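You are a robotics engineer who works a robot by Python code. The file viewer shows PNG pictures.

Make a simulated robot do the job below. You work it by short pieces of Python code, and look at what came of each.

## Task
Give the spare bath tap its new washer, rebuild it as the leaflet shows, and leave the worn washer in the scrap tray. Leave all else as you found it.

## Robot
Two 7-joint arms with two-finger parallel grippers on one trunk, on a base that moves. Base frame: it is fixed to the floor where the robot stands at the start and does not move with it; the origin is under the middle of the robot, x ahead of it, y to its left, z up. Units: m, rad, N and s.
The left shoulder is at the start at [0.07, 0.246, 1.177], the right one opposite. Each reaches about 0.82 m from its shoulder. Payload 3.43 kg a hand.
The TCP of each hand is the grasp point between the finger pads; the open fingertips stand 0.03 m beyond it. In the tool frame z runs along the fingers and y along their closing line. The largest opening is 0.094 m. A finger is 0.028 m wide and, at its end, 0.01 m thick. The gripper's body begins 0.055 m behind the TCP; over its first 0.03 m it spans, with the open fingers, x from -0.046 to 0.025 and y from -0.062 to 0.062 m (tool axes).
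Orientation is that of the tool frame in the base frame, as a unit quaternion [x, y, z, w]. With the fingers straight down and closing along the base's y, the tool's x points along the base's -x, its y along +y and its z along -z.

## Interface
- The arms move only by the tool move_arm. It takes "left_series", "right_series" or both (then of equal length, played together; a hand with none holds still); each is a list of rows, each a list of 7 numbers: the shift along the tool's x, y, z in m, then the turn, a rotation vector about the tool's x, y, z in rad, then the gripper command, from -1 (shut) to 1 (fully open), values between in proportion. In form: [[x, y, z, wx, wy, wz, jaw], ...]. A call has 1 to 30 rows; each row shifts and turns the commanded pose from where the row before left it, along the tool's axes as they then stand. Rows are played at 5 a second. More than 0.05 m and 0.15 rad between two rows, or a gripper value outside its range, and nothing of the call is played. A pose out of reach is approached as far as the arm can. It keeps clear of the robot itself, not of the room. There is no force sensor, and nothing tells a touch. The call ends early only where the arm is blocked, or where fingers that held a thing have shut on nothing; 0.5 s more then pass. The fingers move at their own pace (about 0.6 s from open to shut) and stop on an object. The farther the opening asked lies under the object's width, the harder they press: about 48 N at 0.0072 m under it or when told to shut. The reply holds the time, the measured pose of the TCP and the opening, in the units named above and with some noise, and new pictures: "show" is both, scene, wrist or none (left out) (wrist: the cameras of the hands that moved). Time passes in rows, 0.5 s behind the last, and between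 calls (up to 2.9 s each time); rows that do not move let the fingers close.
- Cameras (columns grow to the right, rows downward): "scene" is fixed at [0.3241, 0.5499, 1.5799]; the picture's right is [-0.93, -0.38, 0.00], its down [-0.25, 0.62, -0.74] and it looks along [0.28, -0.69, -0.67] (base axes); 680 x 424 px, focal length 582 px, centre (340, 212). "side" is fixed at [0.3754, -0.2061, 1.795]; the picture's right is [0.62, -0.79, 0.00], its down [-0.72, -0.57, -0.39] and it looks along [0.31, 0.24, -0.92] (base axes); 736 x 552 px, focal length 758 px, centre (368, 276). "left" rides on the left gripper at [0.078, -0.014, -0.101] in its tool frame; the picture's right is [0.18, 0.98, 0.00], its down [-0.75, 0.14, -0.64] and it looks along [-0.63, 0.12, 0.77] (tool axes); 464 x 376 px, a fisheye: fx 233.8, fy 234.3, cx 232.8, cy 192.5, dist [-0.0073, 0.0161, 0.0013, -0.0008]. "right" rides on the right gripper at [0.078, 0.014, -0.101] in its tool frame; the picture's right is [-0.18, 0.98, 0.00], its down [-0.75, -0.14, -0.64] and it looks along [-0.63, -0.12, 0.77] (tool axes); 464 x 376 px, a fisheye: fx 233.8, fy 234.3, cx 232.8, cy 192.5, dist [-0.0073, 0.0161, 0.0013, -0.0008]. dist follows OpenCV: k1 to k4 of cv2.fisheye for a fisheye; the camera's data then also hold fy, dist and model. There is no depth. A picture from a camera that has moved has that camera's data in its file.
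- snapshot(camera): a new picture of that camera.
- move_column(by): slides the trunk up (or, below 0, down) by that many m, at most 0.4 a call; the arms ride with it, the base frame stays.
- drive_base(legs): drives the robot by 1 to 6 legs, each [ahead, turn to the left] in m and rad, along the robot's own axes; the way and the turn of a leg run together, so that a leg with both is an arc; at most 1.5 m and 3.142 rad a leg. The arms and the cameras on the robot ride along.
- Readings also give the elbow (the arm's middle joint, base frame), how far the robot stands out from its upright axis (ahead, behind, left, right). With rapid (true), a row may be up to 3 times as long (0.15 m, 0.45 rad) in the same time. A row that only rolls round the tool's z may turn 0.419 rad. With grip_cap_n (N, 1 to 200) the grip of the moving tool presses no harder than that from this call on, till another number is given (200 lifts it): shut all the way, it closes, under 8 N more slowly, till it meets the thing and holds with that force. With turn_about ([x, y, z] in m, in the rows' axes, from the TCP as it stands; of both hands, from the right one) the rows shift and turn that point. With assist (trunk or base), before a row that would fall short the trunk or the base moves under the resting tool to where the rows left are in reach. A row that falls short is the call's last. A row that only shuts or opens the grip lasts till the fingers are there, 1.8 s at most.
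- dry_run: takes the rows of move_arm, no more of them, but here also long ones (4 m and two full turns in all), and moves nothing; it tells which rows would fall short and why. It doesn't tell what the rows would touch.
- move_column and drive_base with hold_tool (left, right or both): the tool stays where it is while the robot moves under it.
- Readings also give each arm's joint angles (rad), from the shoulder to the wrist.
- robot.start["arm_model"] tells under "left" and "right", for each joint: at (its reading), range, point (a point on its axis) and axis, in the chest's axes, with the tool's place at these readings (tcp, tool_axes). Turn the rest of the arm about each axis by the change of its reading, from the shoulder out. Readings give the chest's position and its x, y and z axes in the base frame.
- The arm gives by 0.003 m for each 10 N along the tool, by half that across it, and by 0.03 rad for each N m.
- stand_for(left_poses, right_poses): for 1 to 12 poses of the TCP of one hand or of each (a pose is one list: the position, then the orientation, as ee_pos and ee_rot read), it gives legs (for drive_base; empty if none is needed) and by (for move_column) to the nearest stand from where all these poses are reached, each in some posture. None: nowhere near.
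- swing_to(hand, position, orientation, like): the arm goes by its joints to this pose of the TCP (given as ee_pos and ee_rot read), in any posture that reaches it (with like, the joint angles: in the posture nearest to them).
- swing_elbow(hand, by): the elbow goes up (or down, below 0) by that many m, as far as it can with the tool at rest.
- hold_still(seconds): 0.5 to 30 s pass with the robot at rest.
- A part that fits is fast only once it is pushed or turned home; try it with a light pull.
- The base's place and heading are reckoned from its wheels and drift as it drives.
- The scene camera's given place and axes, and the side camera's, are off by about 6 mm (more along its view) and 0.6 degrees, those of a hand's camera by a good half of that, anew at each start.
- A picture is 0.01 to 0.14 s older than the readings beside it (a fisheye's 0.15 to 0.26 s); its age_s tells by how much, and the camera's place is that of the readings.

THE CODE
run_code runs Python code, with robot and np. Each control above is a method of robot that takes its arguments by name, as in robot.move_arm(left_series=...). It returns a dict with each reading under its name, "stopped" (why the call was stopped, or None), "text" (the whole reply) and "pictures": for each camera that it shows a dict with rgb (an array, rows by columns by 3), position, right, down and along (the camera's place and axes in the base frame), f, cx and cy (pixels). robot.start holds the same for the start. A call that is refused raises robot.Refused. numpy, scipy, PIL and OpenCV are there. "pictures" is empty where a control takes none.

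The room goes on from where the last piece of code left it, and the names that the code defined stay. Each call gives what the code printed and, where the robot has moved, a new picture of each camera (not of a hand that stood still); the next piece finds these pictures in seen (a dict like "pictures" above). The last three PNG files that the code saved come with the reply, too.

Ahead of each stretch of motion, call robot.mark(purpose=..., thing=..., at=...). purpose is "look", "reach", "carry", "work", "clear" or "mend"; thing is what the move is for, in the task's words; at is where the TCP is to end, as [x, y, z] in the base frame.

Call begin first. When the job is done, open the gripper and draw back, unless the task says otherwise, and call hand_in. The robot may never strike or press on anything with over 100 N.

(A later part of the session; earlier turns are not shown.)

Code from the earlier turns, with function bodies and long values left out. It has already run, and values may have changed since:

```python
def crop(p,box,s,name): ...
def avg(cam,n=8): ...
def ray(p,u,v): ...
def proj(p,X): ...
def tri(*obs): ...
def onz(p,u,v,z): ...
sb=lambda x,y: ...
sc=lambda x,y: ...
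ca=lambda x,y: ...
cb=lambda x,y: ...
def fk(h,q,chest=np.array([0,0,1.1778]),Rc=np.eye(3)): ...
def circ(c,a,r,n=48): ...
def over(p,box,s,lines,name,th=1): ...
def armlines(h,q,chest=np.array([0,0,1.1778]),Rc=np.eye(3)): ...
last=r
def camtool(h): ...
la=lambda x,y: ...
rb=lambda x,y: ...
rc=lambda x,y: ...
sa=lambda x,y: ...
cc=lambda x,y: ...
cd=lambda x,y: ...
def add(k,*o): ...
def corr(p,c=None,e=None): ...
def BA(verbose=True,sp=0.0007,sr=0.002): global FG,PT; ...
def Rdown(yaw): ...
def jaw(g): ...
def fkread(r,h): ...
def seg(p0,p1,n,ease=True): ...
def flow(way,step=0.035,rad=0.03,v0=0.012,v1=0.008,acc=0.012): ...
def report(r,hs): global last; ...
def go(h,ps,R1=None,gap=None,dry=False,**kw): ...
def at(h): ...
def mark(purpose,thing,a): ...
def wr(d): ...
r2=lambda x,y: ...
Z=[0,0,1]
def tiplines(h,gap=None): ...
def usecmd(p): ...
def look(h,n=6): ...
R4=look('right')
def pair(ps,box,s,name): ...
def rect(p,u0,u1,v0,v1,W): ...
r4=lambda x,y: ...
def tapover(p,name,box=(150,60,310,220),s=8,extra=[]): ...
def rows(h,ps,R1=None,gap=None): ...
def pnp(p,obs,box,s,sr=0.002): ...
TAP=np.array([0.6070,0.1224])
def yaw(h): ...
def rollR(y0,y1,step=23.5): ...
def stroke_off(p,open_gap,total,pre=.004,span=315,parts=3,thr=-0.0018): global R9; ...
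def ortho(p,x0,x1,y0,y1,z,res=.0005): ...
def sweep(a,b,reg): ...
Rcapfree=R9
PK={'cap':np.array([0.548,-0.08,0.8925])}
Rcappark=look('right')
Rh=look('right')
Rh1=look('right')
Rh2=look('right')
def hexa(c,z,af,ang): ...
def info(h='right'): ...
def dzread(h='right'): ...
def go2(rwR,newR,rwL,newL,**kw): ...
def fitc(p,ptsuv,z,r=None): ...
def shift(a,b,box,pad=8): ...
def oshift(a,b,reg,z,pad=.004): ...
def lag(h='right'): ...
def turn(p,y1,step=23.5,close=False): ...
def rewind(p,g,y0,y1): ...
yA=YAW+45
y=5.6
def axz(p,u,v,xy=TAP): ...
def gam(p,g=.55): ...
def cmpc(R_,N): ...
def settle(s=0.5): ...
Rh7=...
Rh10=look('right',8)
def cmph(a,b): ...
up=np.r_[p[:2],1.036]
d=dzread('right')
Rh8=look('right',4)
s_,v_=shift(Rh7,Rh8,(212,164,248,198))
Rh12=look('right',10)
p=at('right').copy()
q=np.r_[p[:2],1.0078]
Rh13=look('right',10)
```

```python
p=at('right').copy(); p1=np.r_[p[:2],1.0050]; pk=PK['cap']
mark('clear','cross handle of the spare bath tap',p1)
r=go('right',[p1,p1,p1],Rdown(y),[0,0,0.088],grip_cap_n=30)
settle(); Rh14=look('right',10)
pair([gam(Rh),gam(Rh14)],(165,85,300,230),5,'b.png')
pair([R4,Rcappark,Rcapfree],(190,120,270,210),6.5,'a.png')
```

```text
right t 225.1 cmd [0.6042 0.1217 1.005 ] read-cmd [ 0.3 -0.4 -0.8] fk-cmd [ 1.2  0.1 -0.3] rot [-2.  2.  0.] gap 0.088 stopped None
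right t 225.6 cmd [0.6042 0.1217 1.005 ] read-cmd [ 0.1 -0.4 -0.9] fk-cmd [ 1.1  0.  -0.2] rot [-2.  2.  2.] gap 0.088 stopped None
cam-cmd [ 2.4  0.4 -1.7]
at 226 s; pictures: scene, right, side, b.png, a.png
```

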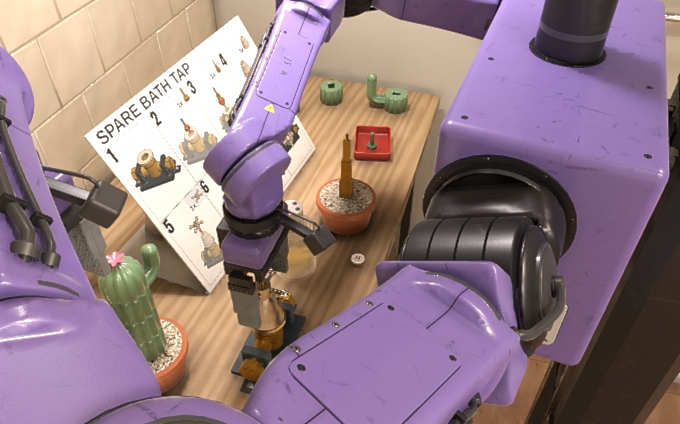

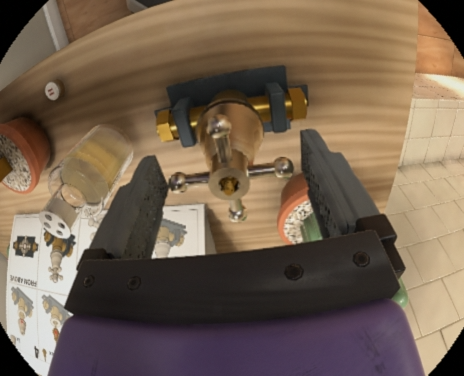

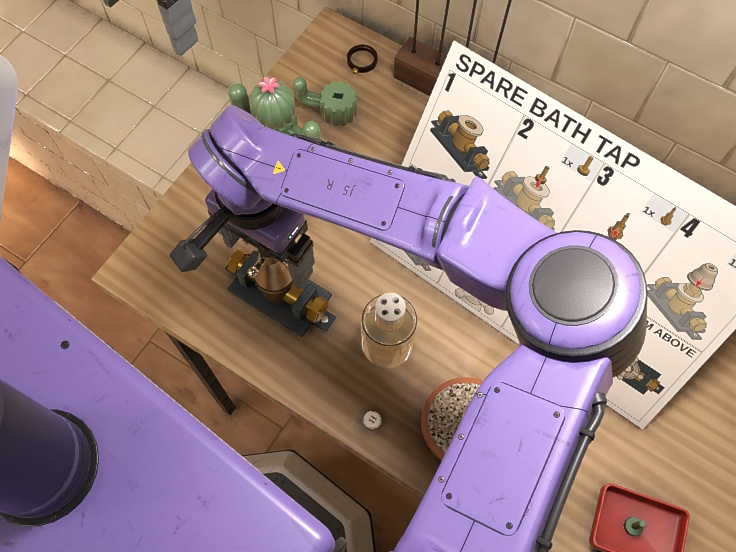

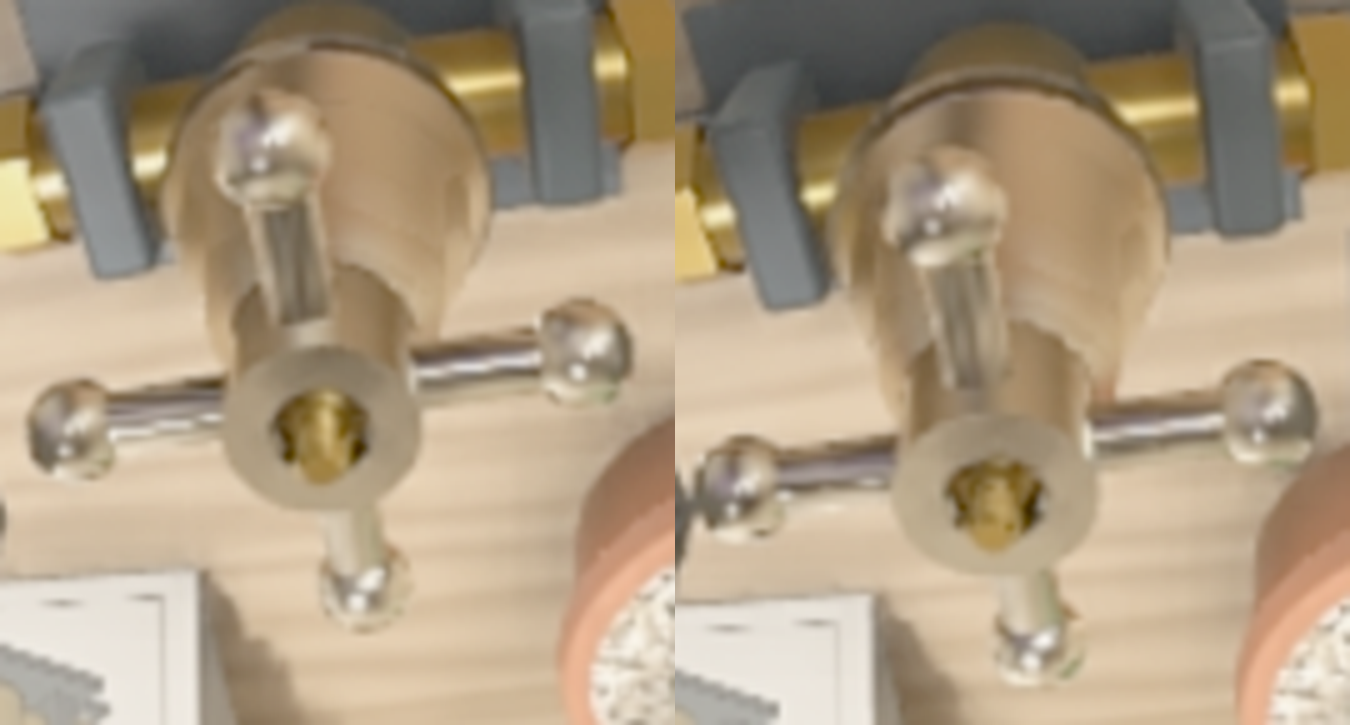

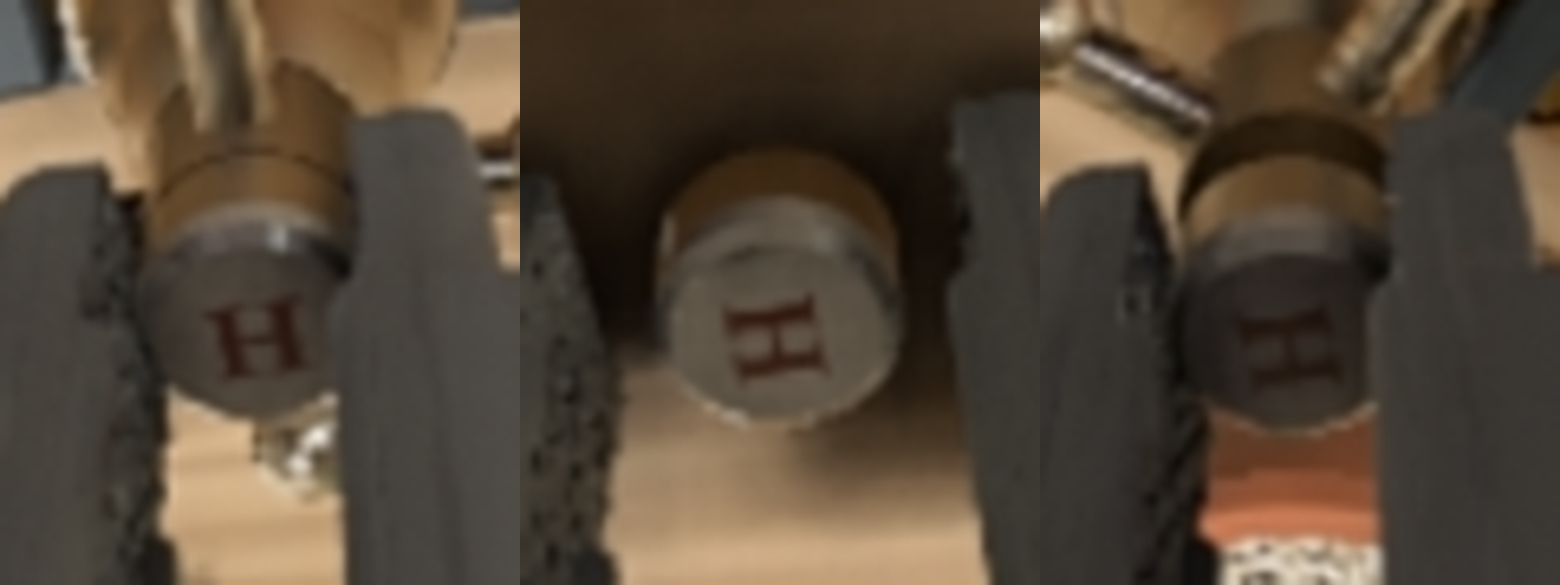

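```python
p=at('right').copy(); g=np.array([pk[0],pk[1]+0.001,0.8938])
mark('reach','cap of the spare bath tap',g)
ps=flow([p,[p[0],p[1],1.056],[g[0],g[1],1.04],g],step=0.034,rad=0.035,v0=0.008,v1=0.006,acc=0.009)
gs=list(np.interp(np.arange(len(ps)),[0,3,9],[0.088,0.088,0.038]))
for a,b in zip(ps,gs): print(a.round(3),round(b,3))
r=go('right',ps,Rdown(y),gs); settle(); info()
Rp=look('right',10); pair([Rcappark,Rp],(170,110,290,220),6.5,'b.png')
print(shift(Rcappark,Rp,(208,140,252,190)),Rcappark['cmd'][0],((Rcappark['raw']['position']-Rcappark['position'])*1000).round(1), dzread('right'))
```

```text
[0.604 0.122 1.018] 0.088
[0.604 0.121 1.039] 0.088
[0.598 0.099 1.054] 0.088
[0.589 0.067 1.052] 0.088
[0.58  0.036 1.049] 0.08
[0.571 0.004 1.047] 0.071
[ 0.562 -0.028  1.044] 0.063
[ 0.553 -0.06   1.039] 0.055
[ 0.548 -0.078  1.014] 0.046
[ 0.548 -0.079  0.981] 0.038
[ 0.548 -0.079  0.948] 0.038
[ 0.548 -0.079  0.921] 0.038
[ 0.548 -0.079  0.903] 0.038
[ 0.548 -0.079  0.894] 0.038
right t 229.1 cmd [ 0.548  -0.079   0.8938] read-cmd [ 0.   0.1 -1.6] fk-cmd [ 0.8  0.7 -0.8] rot [8. 0. 2.] gap 0.0367 stopped None
right t 229.6 cmd [ 0.548  -0.079   0.8938] read-cmd [-0.1  0.1 -1.4] fk-cmd [ 0.8  0.6 -0.8] rot [8. 0. 2.] gap 0.0367 stopped None
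[0.6014, -0.3723, 1.2399] [1.609, 0.536, 0.962, 2.297, 0.808, 1.312, -1.763] [] [0.2697, 0.0006, 1.2462]
cam-cmd [ 0.5  1.4 -1.2]
cam-cmd [ 0.5  1.4 -1.2]
(array([-3.4, -1.6]), 0.86) [ 0.548  -0.08    0.8915] [ 1.1 -0.4 -1.6] [ 0.00038899  0.00069386 -0.0011392 ]
at 230 s; pictures: scene, right, side, b.png
```

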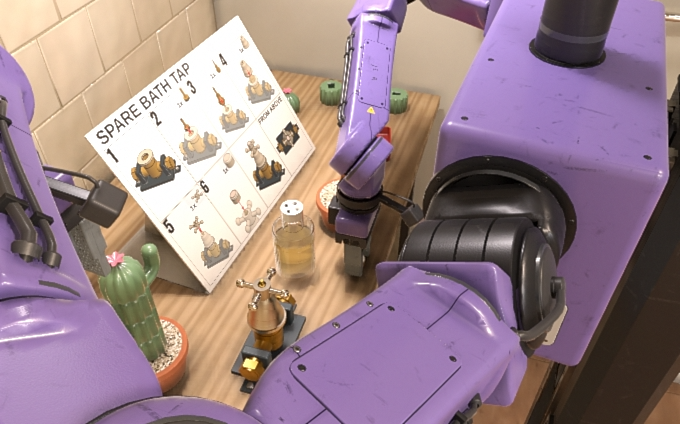

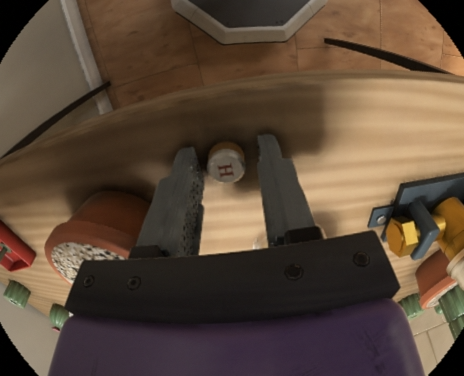

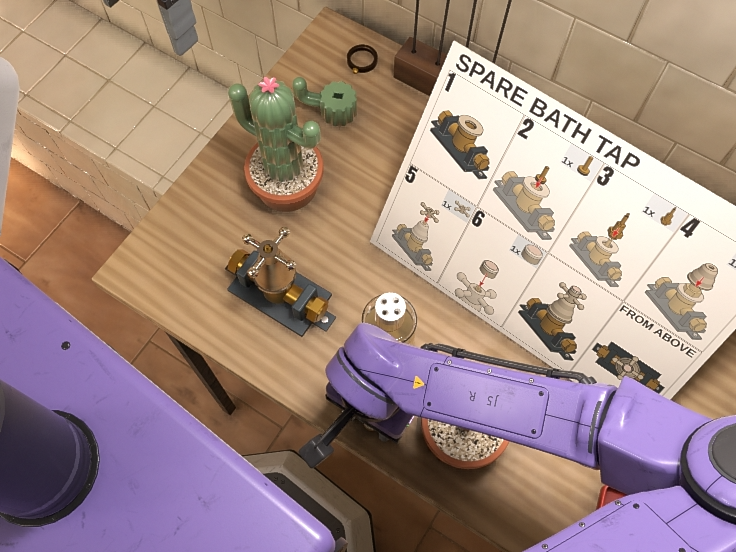

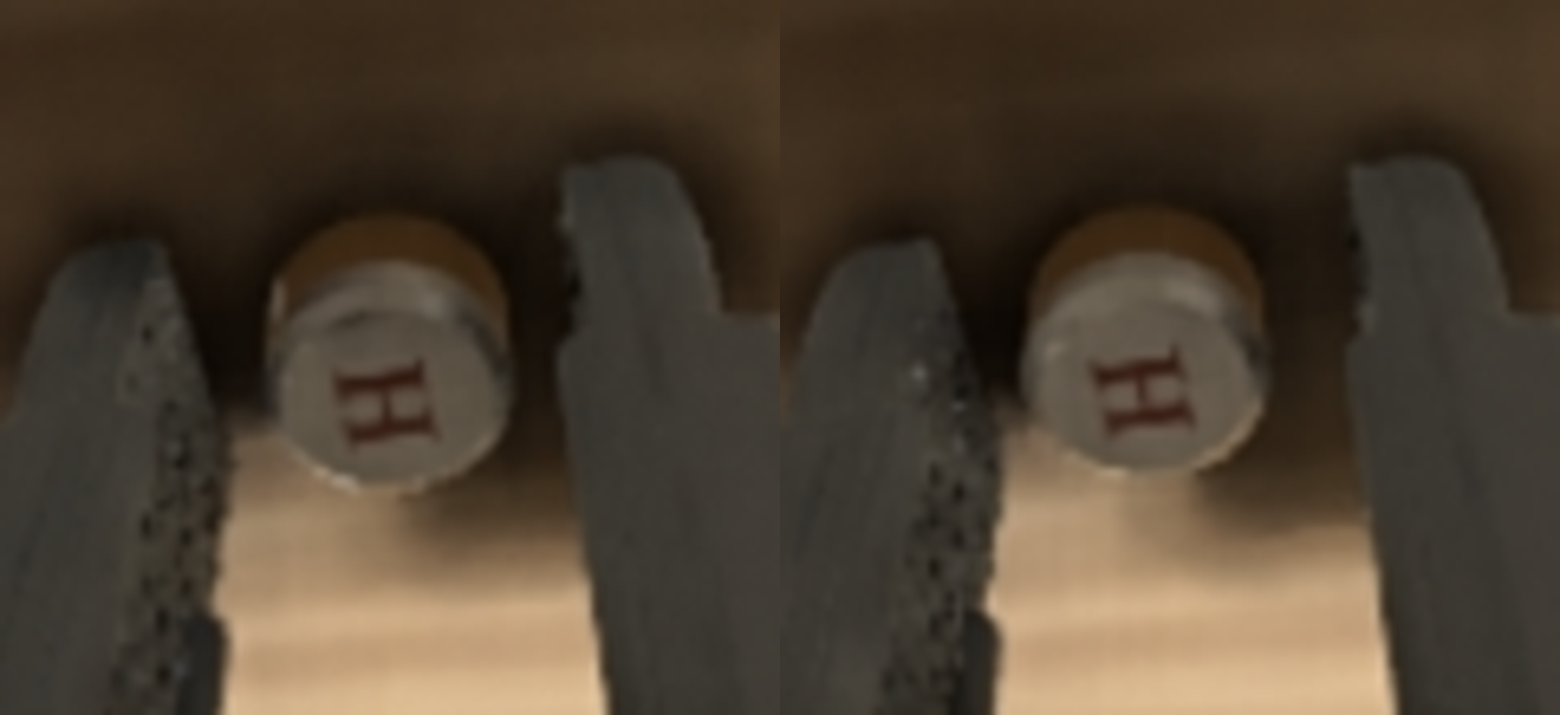

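```python
p=at('right').copy(); g=p+[0.0006,-0.0018,-0.0011]
r=go('right',[g,g],Rdown(y),[0.033,0],grip_cap_n=30)
dg=dzread('right'); zgrip=g[2]+dg[2]; print(dg,zgrip)
Rp1=look('right',4); print(shift(Rcappark,Rp1,(214,142,244,186)))
if 0.019<last['right_finger_gap']<0.023:
    hv=np.array([0.6058,0.1210,1.041])
    mark('carry','cap of the spare bath tap',[0.6058,0.121,1.030])
    ps=flow([g,[g[0],g[1],1.056],[hv[0],hv[1],1.056],hv],step=0.032,rad=0.04,v0=0.008,v1=0.005,acc=0.008)
    n=len(ps); ys=np.interp(np.arange(1,n+1),[n-8,n-1],[y,yA])
    for a,b in zip(ps,ys): print(a.round(3),round(b))
    r=go('right',ps,[Rdown(a) for a in ys],0); y=yA; settle(); info(); print(dzread('right'))
    Rp2=look('right',10); pair([gam(Rcapfree),gam(Rp2)],(160,50,300,210),5.5,'b.png')
    print('cap',shift(Rcapfree,Rp2,(214,146,242,186)),'plate',shift(Rcapfree,Rp2,(180,50,290,110)))
```

```text
right t 230.8 cmd [ 0.5486 -0.0808  0.8927] read-cmd [ 1.6 -0.2 -0.8] fk-cmd [ 1.2 -0.1 -1.4] rot [8. 0. 2.] gap 0.0207 stopped None
cam-cmd [ 1.  -1.1 -1.5]
[ 0.00126011 -0.00047608 -0.00122354] 0.8914764618073999
cam-cmd [ 1.  -1.1 -1.5]
(array([-1.4, -1.8]), 0.79)
[ 0.549 -0.081  0.904] 6
[ 0.549 -0.081  0.923] 6
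[ 0.549 -0.081  0.949] 6
[ 0.549 -0.081  0.979] 6
[ 0.549 -0.081  1.009] 6
[ 0.55  -0.076  1.039] 6
[ 0.556 -0.053  1.055] 6
[ 0.565 -0.024  1.056] 12
[0.573 0.005 1.056] 18
[0.581 0.034 1.056] 25
[0.589 0.063 1.056] 31
[0.597 0.09  1.056] 38
[0.603 0.111 1.056] 44
[0.606 0.121 1.049] 51
[0.606 0.121 1.041] 51
right t 234.3 cmd [0.6058 0.121  1.041 ] read-cmd [ 1.5 -1.1  0.1] fk-cmd [ 1.2 -0.9 -0.2] rot [2. 1. 1.] gap 0.0207 stopped None
right t 234.8 cmd [0.6058 0.121  1.041 ] read-cmd [ 1.3 -1.3  0. ] fk-cmd [ 1.4 -1.4 -0.1] rot [2. 1. 1.] gap 0.0207 stopped None
[0.6181, -0.2061, 1.3191] [1.838, -0.038, 1.328, 1.724, 1.36, 1.529, -2.773] [] [0.2697, 0.0006, 1.2483]
cam-cmd [ 1.1  0.6 -0.5]
[ 0.0012817  -0.00070012 -0.00018353]
cam-cmd [ 1.1  0.6 -0.5]
cap (array([ 0.2, -3. ]), 0.77) plate (array([2.2, 0.2]), 0.59)
at 235 s; pictures: scene, right, side, b.png
```

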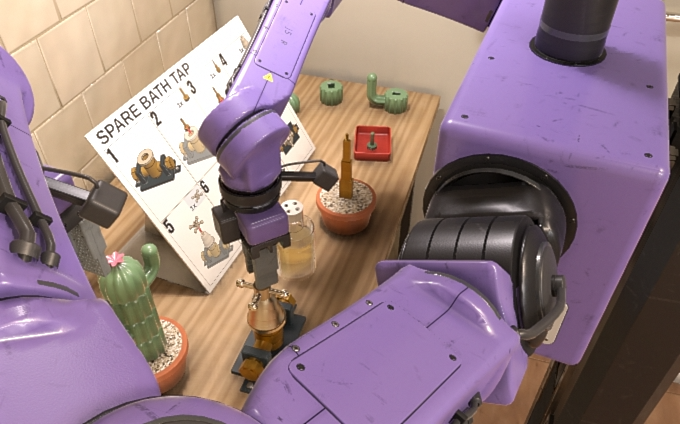

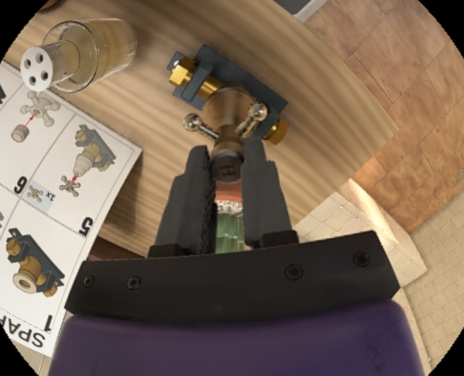

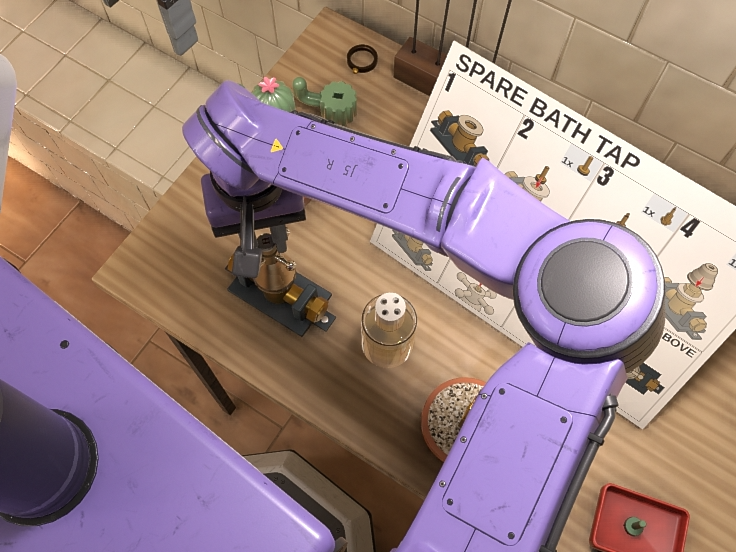

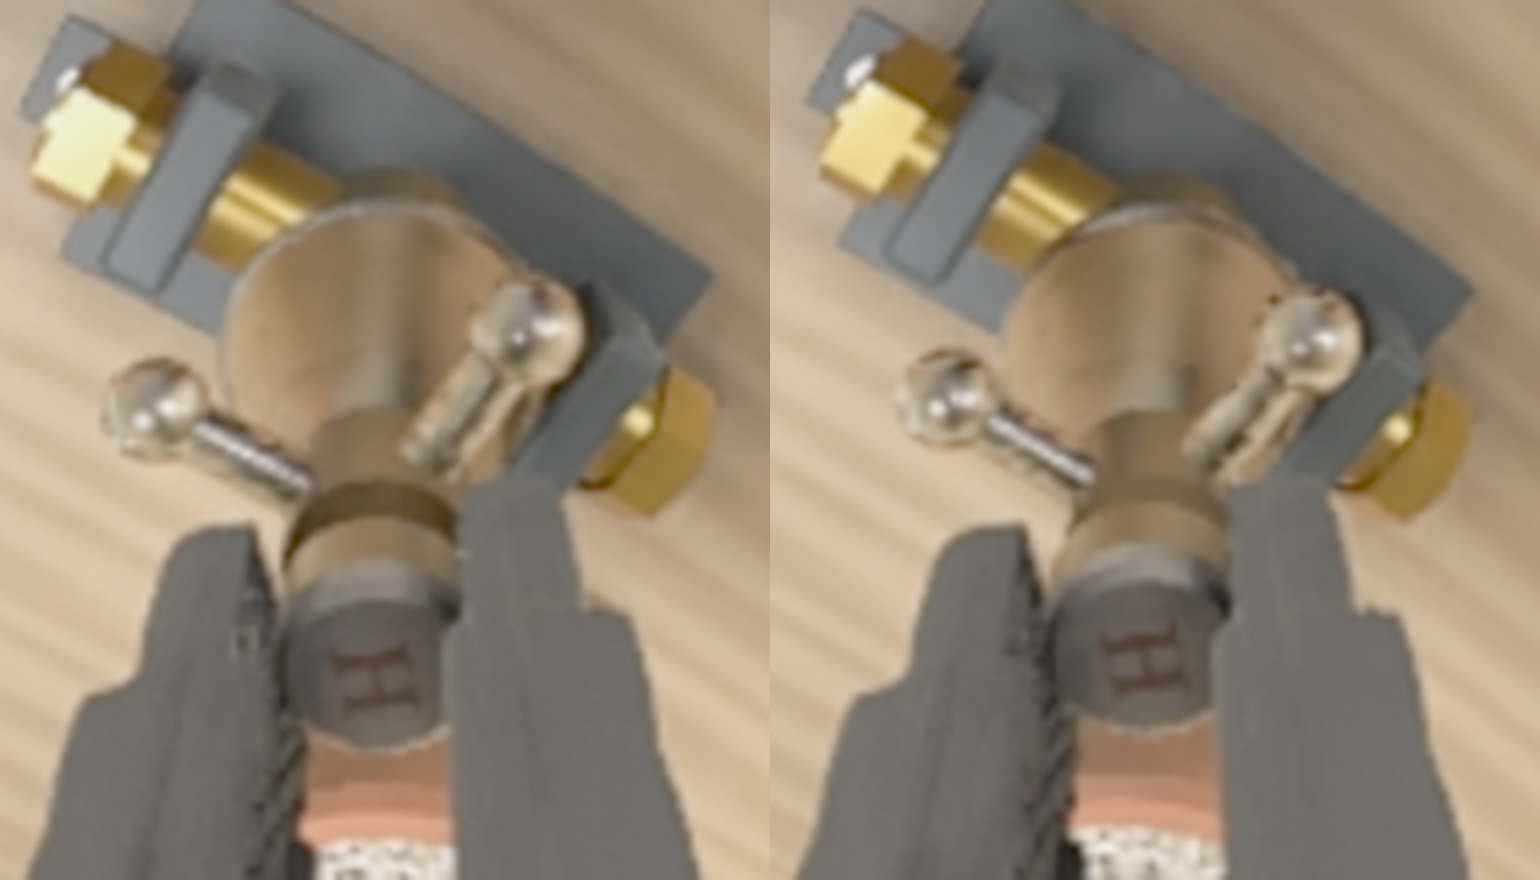

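```python
print(PT['cap'],[PT[k].round(4) for k in('ball-x','ball-y','ball+x','ball+y')])
hc=PT['cap'][2]-0.9955
def meas(R_,capuv,balls,zcap,dz):
    c=corr(R_); cp=onz(c,*capuv,zcap+dz)
    B=[onz(c,*b,0.9866+dz) for b in balls]; e=np.mean([B[0]-PT['ball-y'],B[1]-PT['ball-x']],0)
    print('cap',cp.round(4),'balls err',[( (b-PT[k])*1000).round(1)[:2] for b,k in zip(B,('ball-y','ball-x'))],'hub',(TAP+e[:2]).round(4),'hub-cap mm',((TAP+e[:2]-cp[:2])*1000).round(1),'cap-cmd',((cp-R_['cmd'][0])*1000).round(1))
U=lambda u,v,o=0:(160+(u-o)/5.5,50+v/5.5)
meas(Rp2,U(1142,659,770),[U(946,396,770),U(1311,340,770)],1.0093+hc,-0.001)
meas(Rcapfree,U(373,680),[U(155,408),U(528,336)],1.0324-0.0299+hc,0.0004)
c=corr(Rp2)
over(gam(c),(170,80,290,200),8,[circ([*TAP,.929],Z,.0265),circ([*TAP,.9745],Z,.0115),circ([*TAP,.9945],Z,.0115),circ([*TAP,1.0083],Z,.011),circ([*TAP,1.0083+hc],Z,.0095)],'a.png')
S9=look('side',10)
over(gam(corr(S9)),(240,215,310,300),11,[circ([*TAP,.930],Z,.0265),circ([*TAP,.9755],Z,.0115),circ([*TAP,.9955],Z,.0115),circ([*TAP,1.0093],Z,.011),circ([*TAP,1.0093+hc],Z,.0095)],'t.png')
```

```text
[0.60713871 0.12236151 1.00774679] [array([0.5759, 0.1197, 0.9867]), array([0.6101, 0.0914, 0.9865]), array([0.6383, 0.1253, 0.987 ]), array([0.6039, 0.1533, 0.9864])]
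cap [0.6066 0.1203 1.0205] balls err [array([ 0.2, -0.1]), array([0.3, 1. ])] hub [0.6073 0.1228] hub-cap mm [0.7 2.5] cap-cmd [  0.8  -0.7 -20.5]
cap [0.6089 0.1228 1.0151] balls err [array([ 0.6, -0.9]), array([ 0.4, -1.7])] hub [0.6075 0.1211] hub-cap mm [-1.5 -1.7] cap-cmd [  1.9   0.4 -18.9]
at 235 s; pictures: a.png, t.png
```

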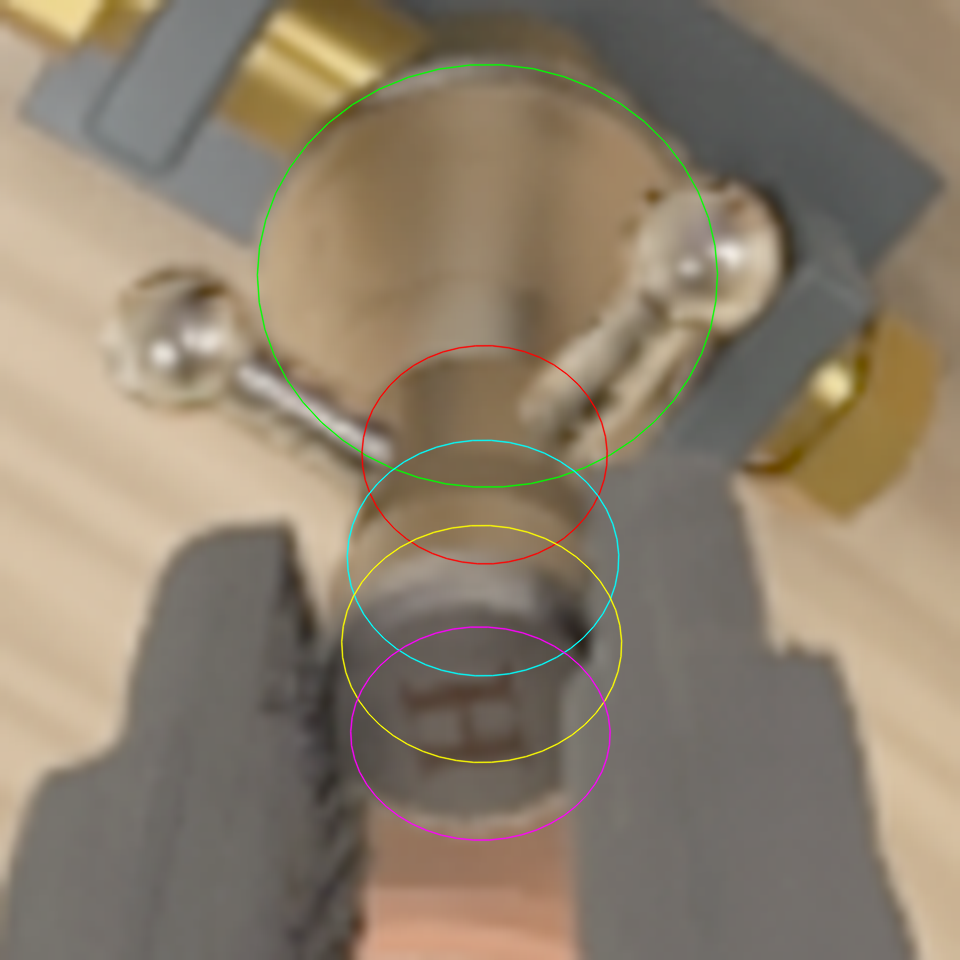

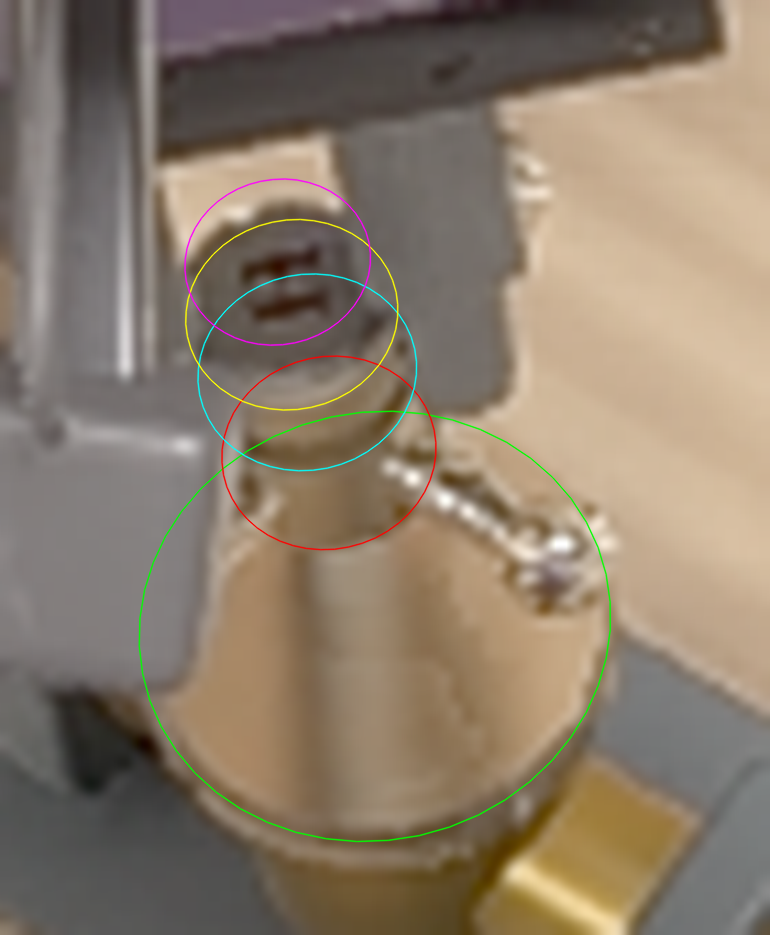

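```python
p=at('right').copy(); q=np.array([0.6066,0.1226,1.0345])
r=go('right',seg(p,q,3),Rdown(y),0); settle(); d=dzread('right'); print(d)
Rp3=look('right',12); zb=0.860+q[2]+d[2]-zgrip; dz=-(d[2]+.0012); print(zb,dz)
sL=shift(Rp2,Rp3,(181,111,204,133))[0]; sR=shift(Rp2,Rp3,(247,101,269,123))[0]; sC=shift(Rp2,Rp3,(214,146,242,186))[0]; print(sL,sR,sC)
meas(Rp3,U(1142,659,770)+sC,[U(946,396,770)+sL,U(1311,340,770)+sR],zb+hc,dz)
over(gam(corr(Rp3)),(170,80,290,200),8,[circ([*TAP,.930+dz],Z,.0265),circ([*TAP,.9755+dz],Z,.011),circ([*TAP,.9955+dz],Z,.011),circ([*TAP,zb+dz],Z,.011),circ([*TAP,zb+dz+hc],Z,.0095)],'a.png')
S9=look('side',10)
over(gam(corr(S9)),(240,215,310,300),11,[circ([*TAP,.930],Z,.0265),circ([*TAP,.9755],Z,.011),circ([*TAP,.9955],Z,.011),circ([*TAP,zb],Z,.011),circ([*TAP,zb+hc],Z,.0095)],'t.png')
```

```text
right t 235.8 cmd [0.6066 0.1226 1.0345] read-cmd [ 1.1 -0.6  1.1] fk-cmd [ 0.6 -0.9  0.2] rot [2. 1. 1.] gap 0.0207 stopped None
right t 236.3 cmd [0.6066 0.1226 1.0345] read-cmd [ 0.9 -0.6  1. ] fk-cmd [ 0.6 -0.9  0.2] rot [ 4. -0.  1.] gap 0.0207 stopped None
cam-cmd [ 1.2  1.1 -0.8]
[ 0.00090982 -0.00014175  0.00013655]
cam-cmd [ 1.2  1.1 -0.8]
1.0031600890650396 -0.001336550872439652
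[-2.6  1. ] [0.  0.6] [0. 0.]
cap [0.6074 0.1219 1.0141] balls err [array([-0. , -0.2]), array([0.2, 0.9])] hub [0.6071 0.1227] hub-cap mm [-0.3  0.8] cap-cmd [  0.8  -0.7 -20.4]
at 236 s; pictures: scene, right, side, a.png, t.png
```

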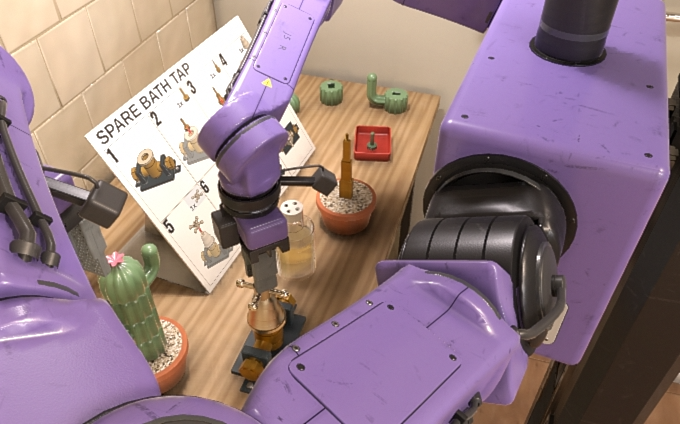

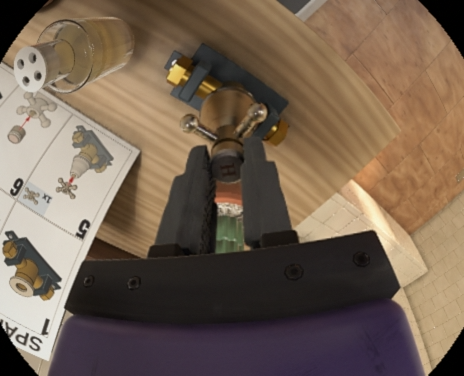

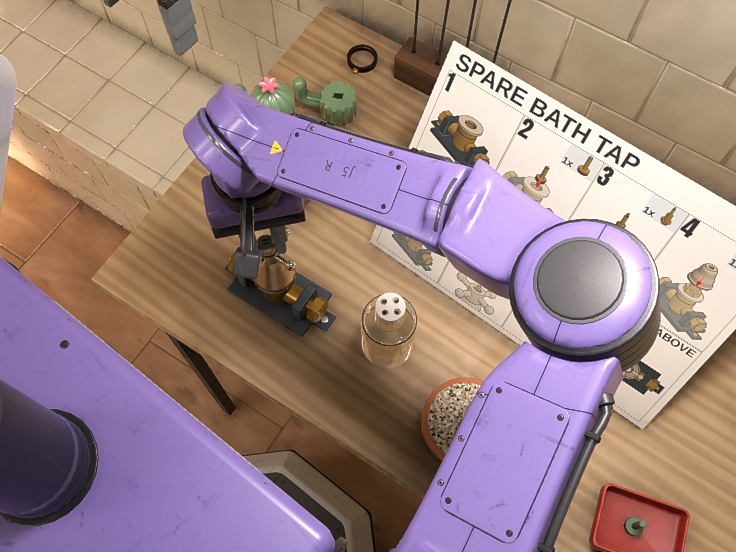

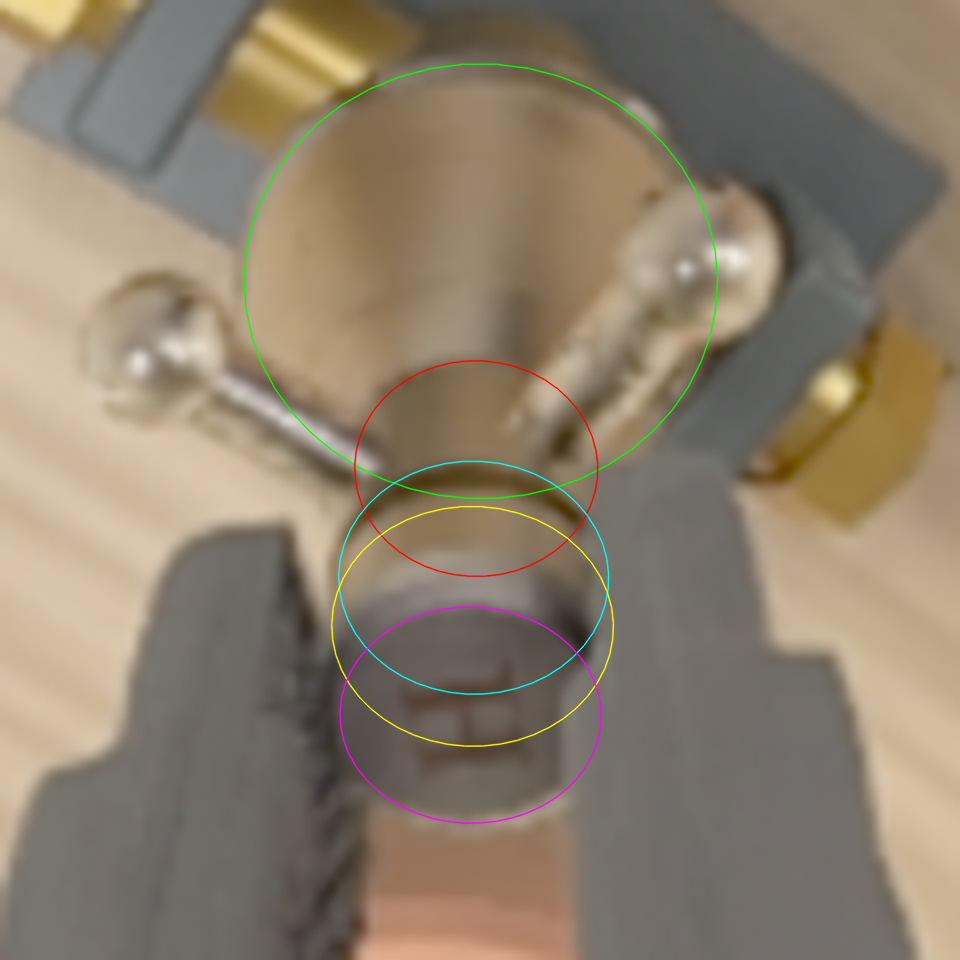

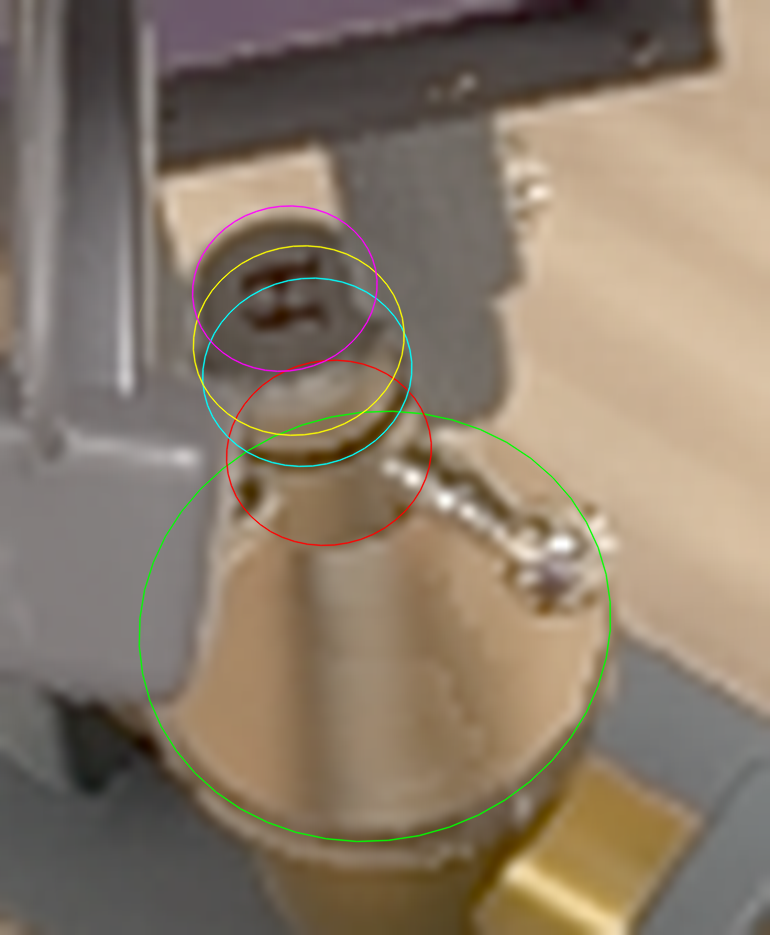

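```python
p=at('right').copy(); q=np.array([0.6068,0.1231,1.0275])
r=go('right',[np.r_[q[:2],1.033],np.r_[q[:2],1.0305],np.r_[q[:2],1.0288],q],Rdown(y),0); settle(); d=dzread('right'); print(d)
Rp4=look('right',12); zb=0.860+q[2]+d[2]-zgrip; print('cap bottom',zb,shift(Rp3,Rp4,(214,146,242,186)))
pair([gam(R4),gam(Rp3),gam(Rp4)],(195,115,265,195),7.8,'b.png')
```

```text
right t 237.4 cmd [0.6068 0.1231 1.0275] read-cmd [ 1.5 -0.6  2.6] fk-cmd [ 1.6 -1.4  2.9] rot [ 1.  3. -1.] gap 0.0207 stopped None
right t 237.9 cmd [0.6068 0.1231 1.0275] read-cmd [ 1.5 -0.6  2.6] fk-cmd [ 1.6 -1.1  2.8] rot [ 1.  3. -1.] gap 0.0207 stopped None
cam-cmd [ 1.3 -0.3  1.7]
[ 0.00148123 -0.00066304  0.00236382]
cam-cmd [ 1.3 -0.3  1.7]
cap bottom 0.998387359933098 (array([ 0. , -0.2]), 0.97)
at 238 s; pictures: scene, right, side, b.png
```

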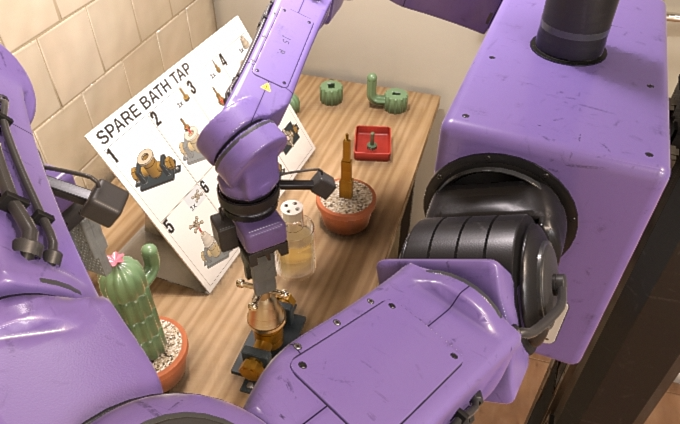

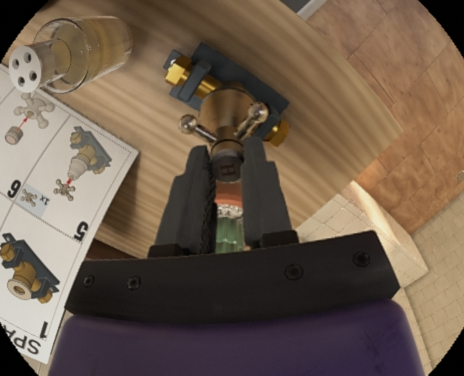

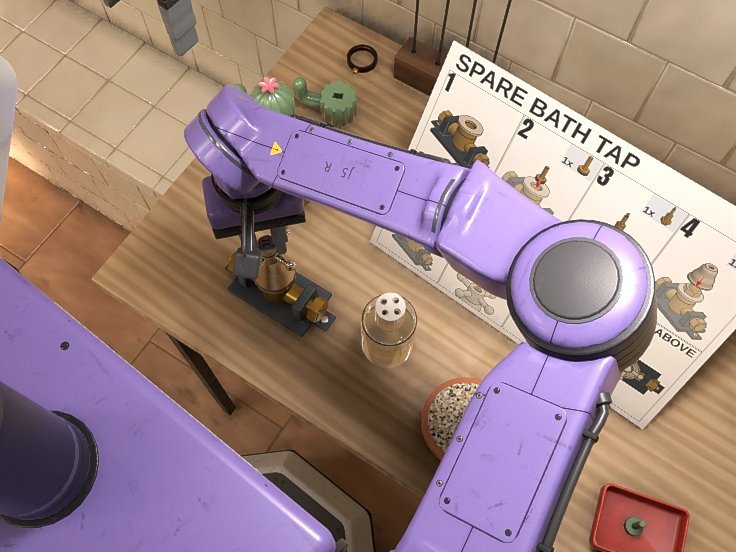

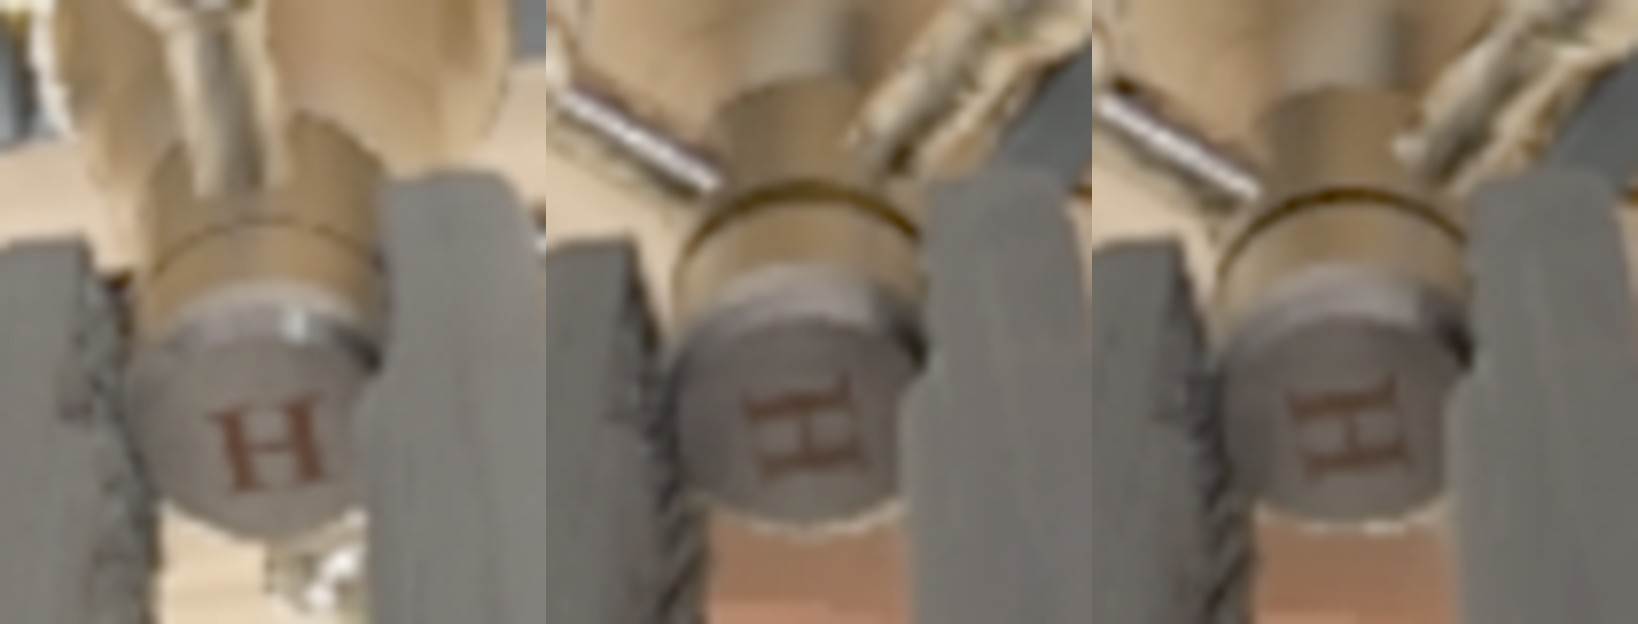

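```python
p=at('right').copy(); q=np.array([0.6064,0.1222,1.0275])
mark('work','cap of the spare bath tap',q)
Rs=rollR(y,y-70); ps=[p]*len(Rs)
Rs2_=[Rdown(y-78)]+rollR(y-78,-262.0); ps+=[q]*len(Rs2_); Rs+=Rs2_
r=go('right',ps,Rs,[0]*len(Rs)); total=y+262.0; y=-262.0
d=dzread('right'); print(d,'cap bottom',0.860+q[2]+d[2]-zgrip,'lag',lag(),total); info()
Rp5=look('right',8)
pair([gam(R4),gam(Rp4),gam(Rp5)],(195,115,265,195),7.8,'b.png')
```

```text
right t 241.2 cmd [0.6064 0.1222 1.0275] read-cmd [0.1 1.3 0.9] fk-cmd [0.2 1.  0.7] rot [ 5. -4.  6.] gap 0.0207 stopped None
cam-cmd [0.1 0.9 1. ]
[0.00013031 0.00105786 0.00086388] cap bottom 0.9968874216451006 lag 0.006110893176828085 312.6
[0.6203, -0.2127, 1.178] [1.323, -0.014, 1.679, 1.714, 0.607, 2.117, 2.398] ["right joints allow a turn about the tool's z of: [1.222, -5.585]"] [0.2685, 0.0015, 1.245]
cam-cmd [0.1 0.9 1. ]
at 241 s; pictures: scene, right, side, b.png
```

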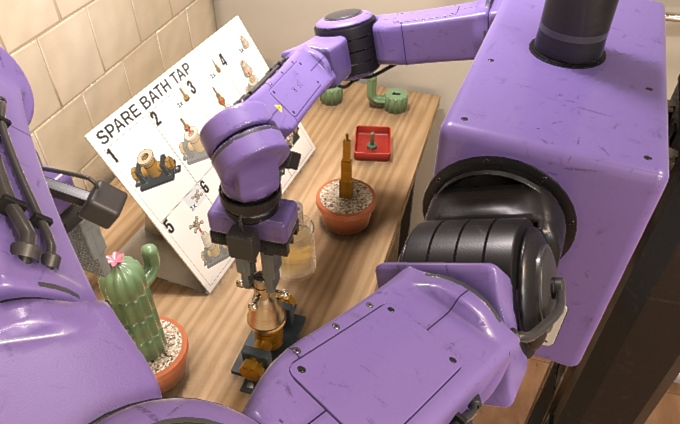

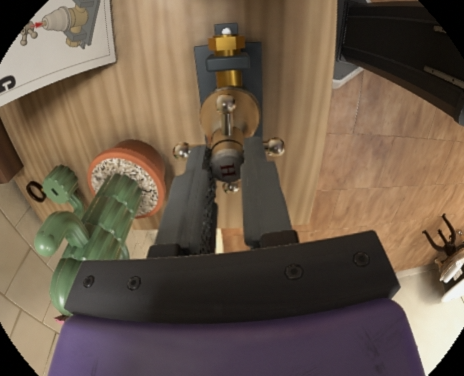

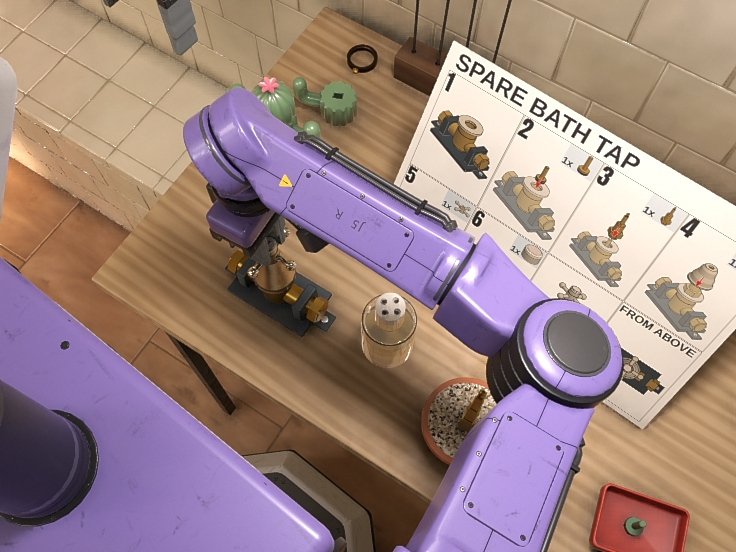

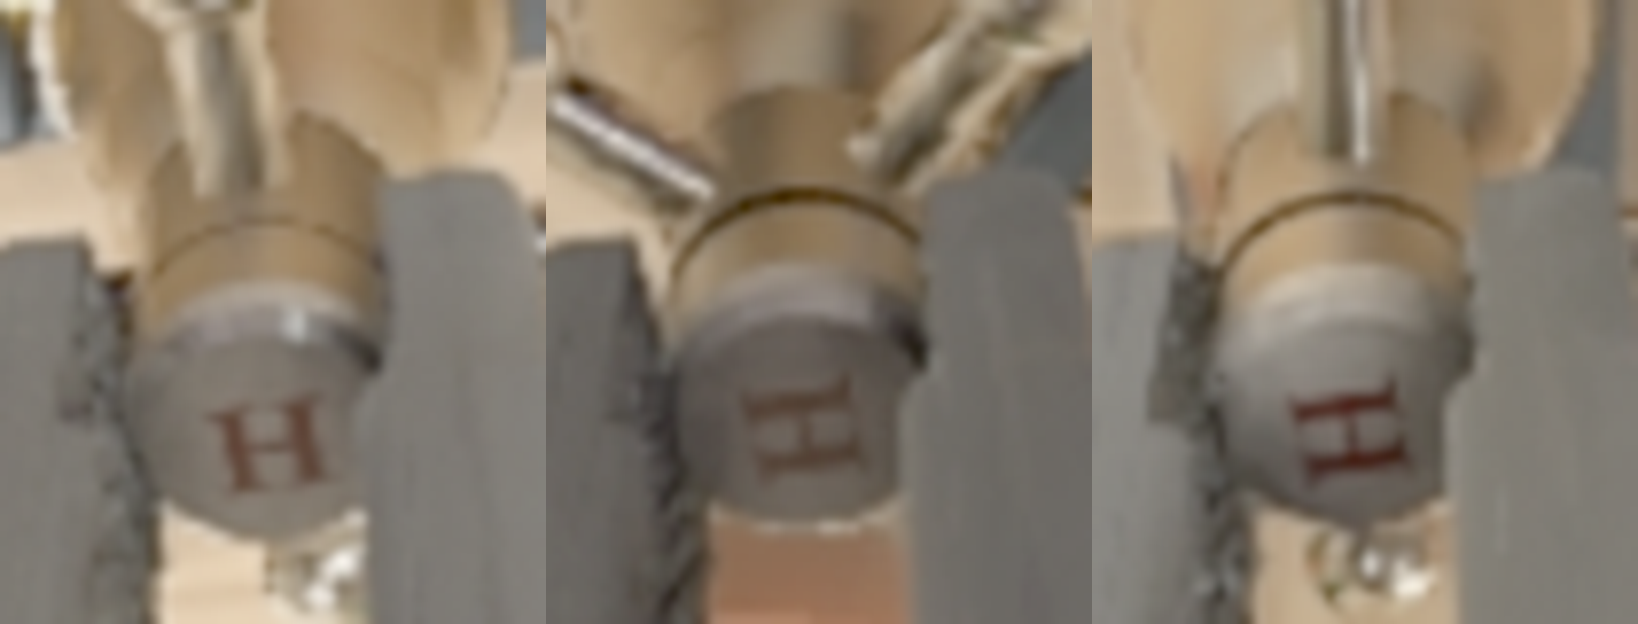

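```python
CX=np.array([0.6062,0.1219])
pr=np.r_[CX,1.0292]; q=np.r_[CX,1.0276]
mark('work','cap of the spare bath tap',q)
r=rewind(pr,0.034,y,yA); y=yA; info(); print(dzread('right'))
Rp6=look('right',8)
pair([gam(R4),gam(Rp4),gam(Rp6)],(195,115,265,195),7.8,'b.png')
```

```text
right t 245.1 cmd [0.6062 0.1219 1.0292] read-cmd [ 0.6 -0.1 -1.4] fk-cmd [ 0.1  0.4 -1.9] rot [4. 2. 4.] gap 0.0346 stopped None
[0.6186, -0.2026, 1.3101] [1.834, -0.052, 1.304, 1.716, 1.368, 1.494, -2.761] ["right joints allow a turn about the tool's z of: [6.283, -0.175]"] [0.2687, 0.0011, 1.2446]
cam-cmd [ 0.   1.  -1.5]
[ 0.00023338  0.00043818 -0.00158396]
cam-cmd [ 0.   1.  -1.5]
at 245 s; pictures: scene, right, side, b.png
```

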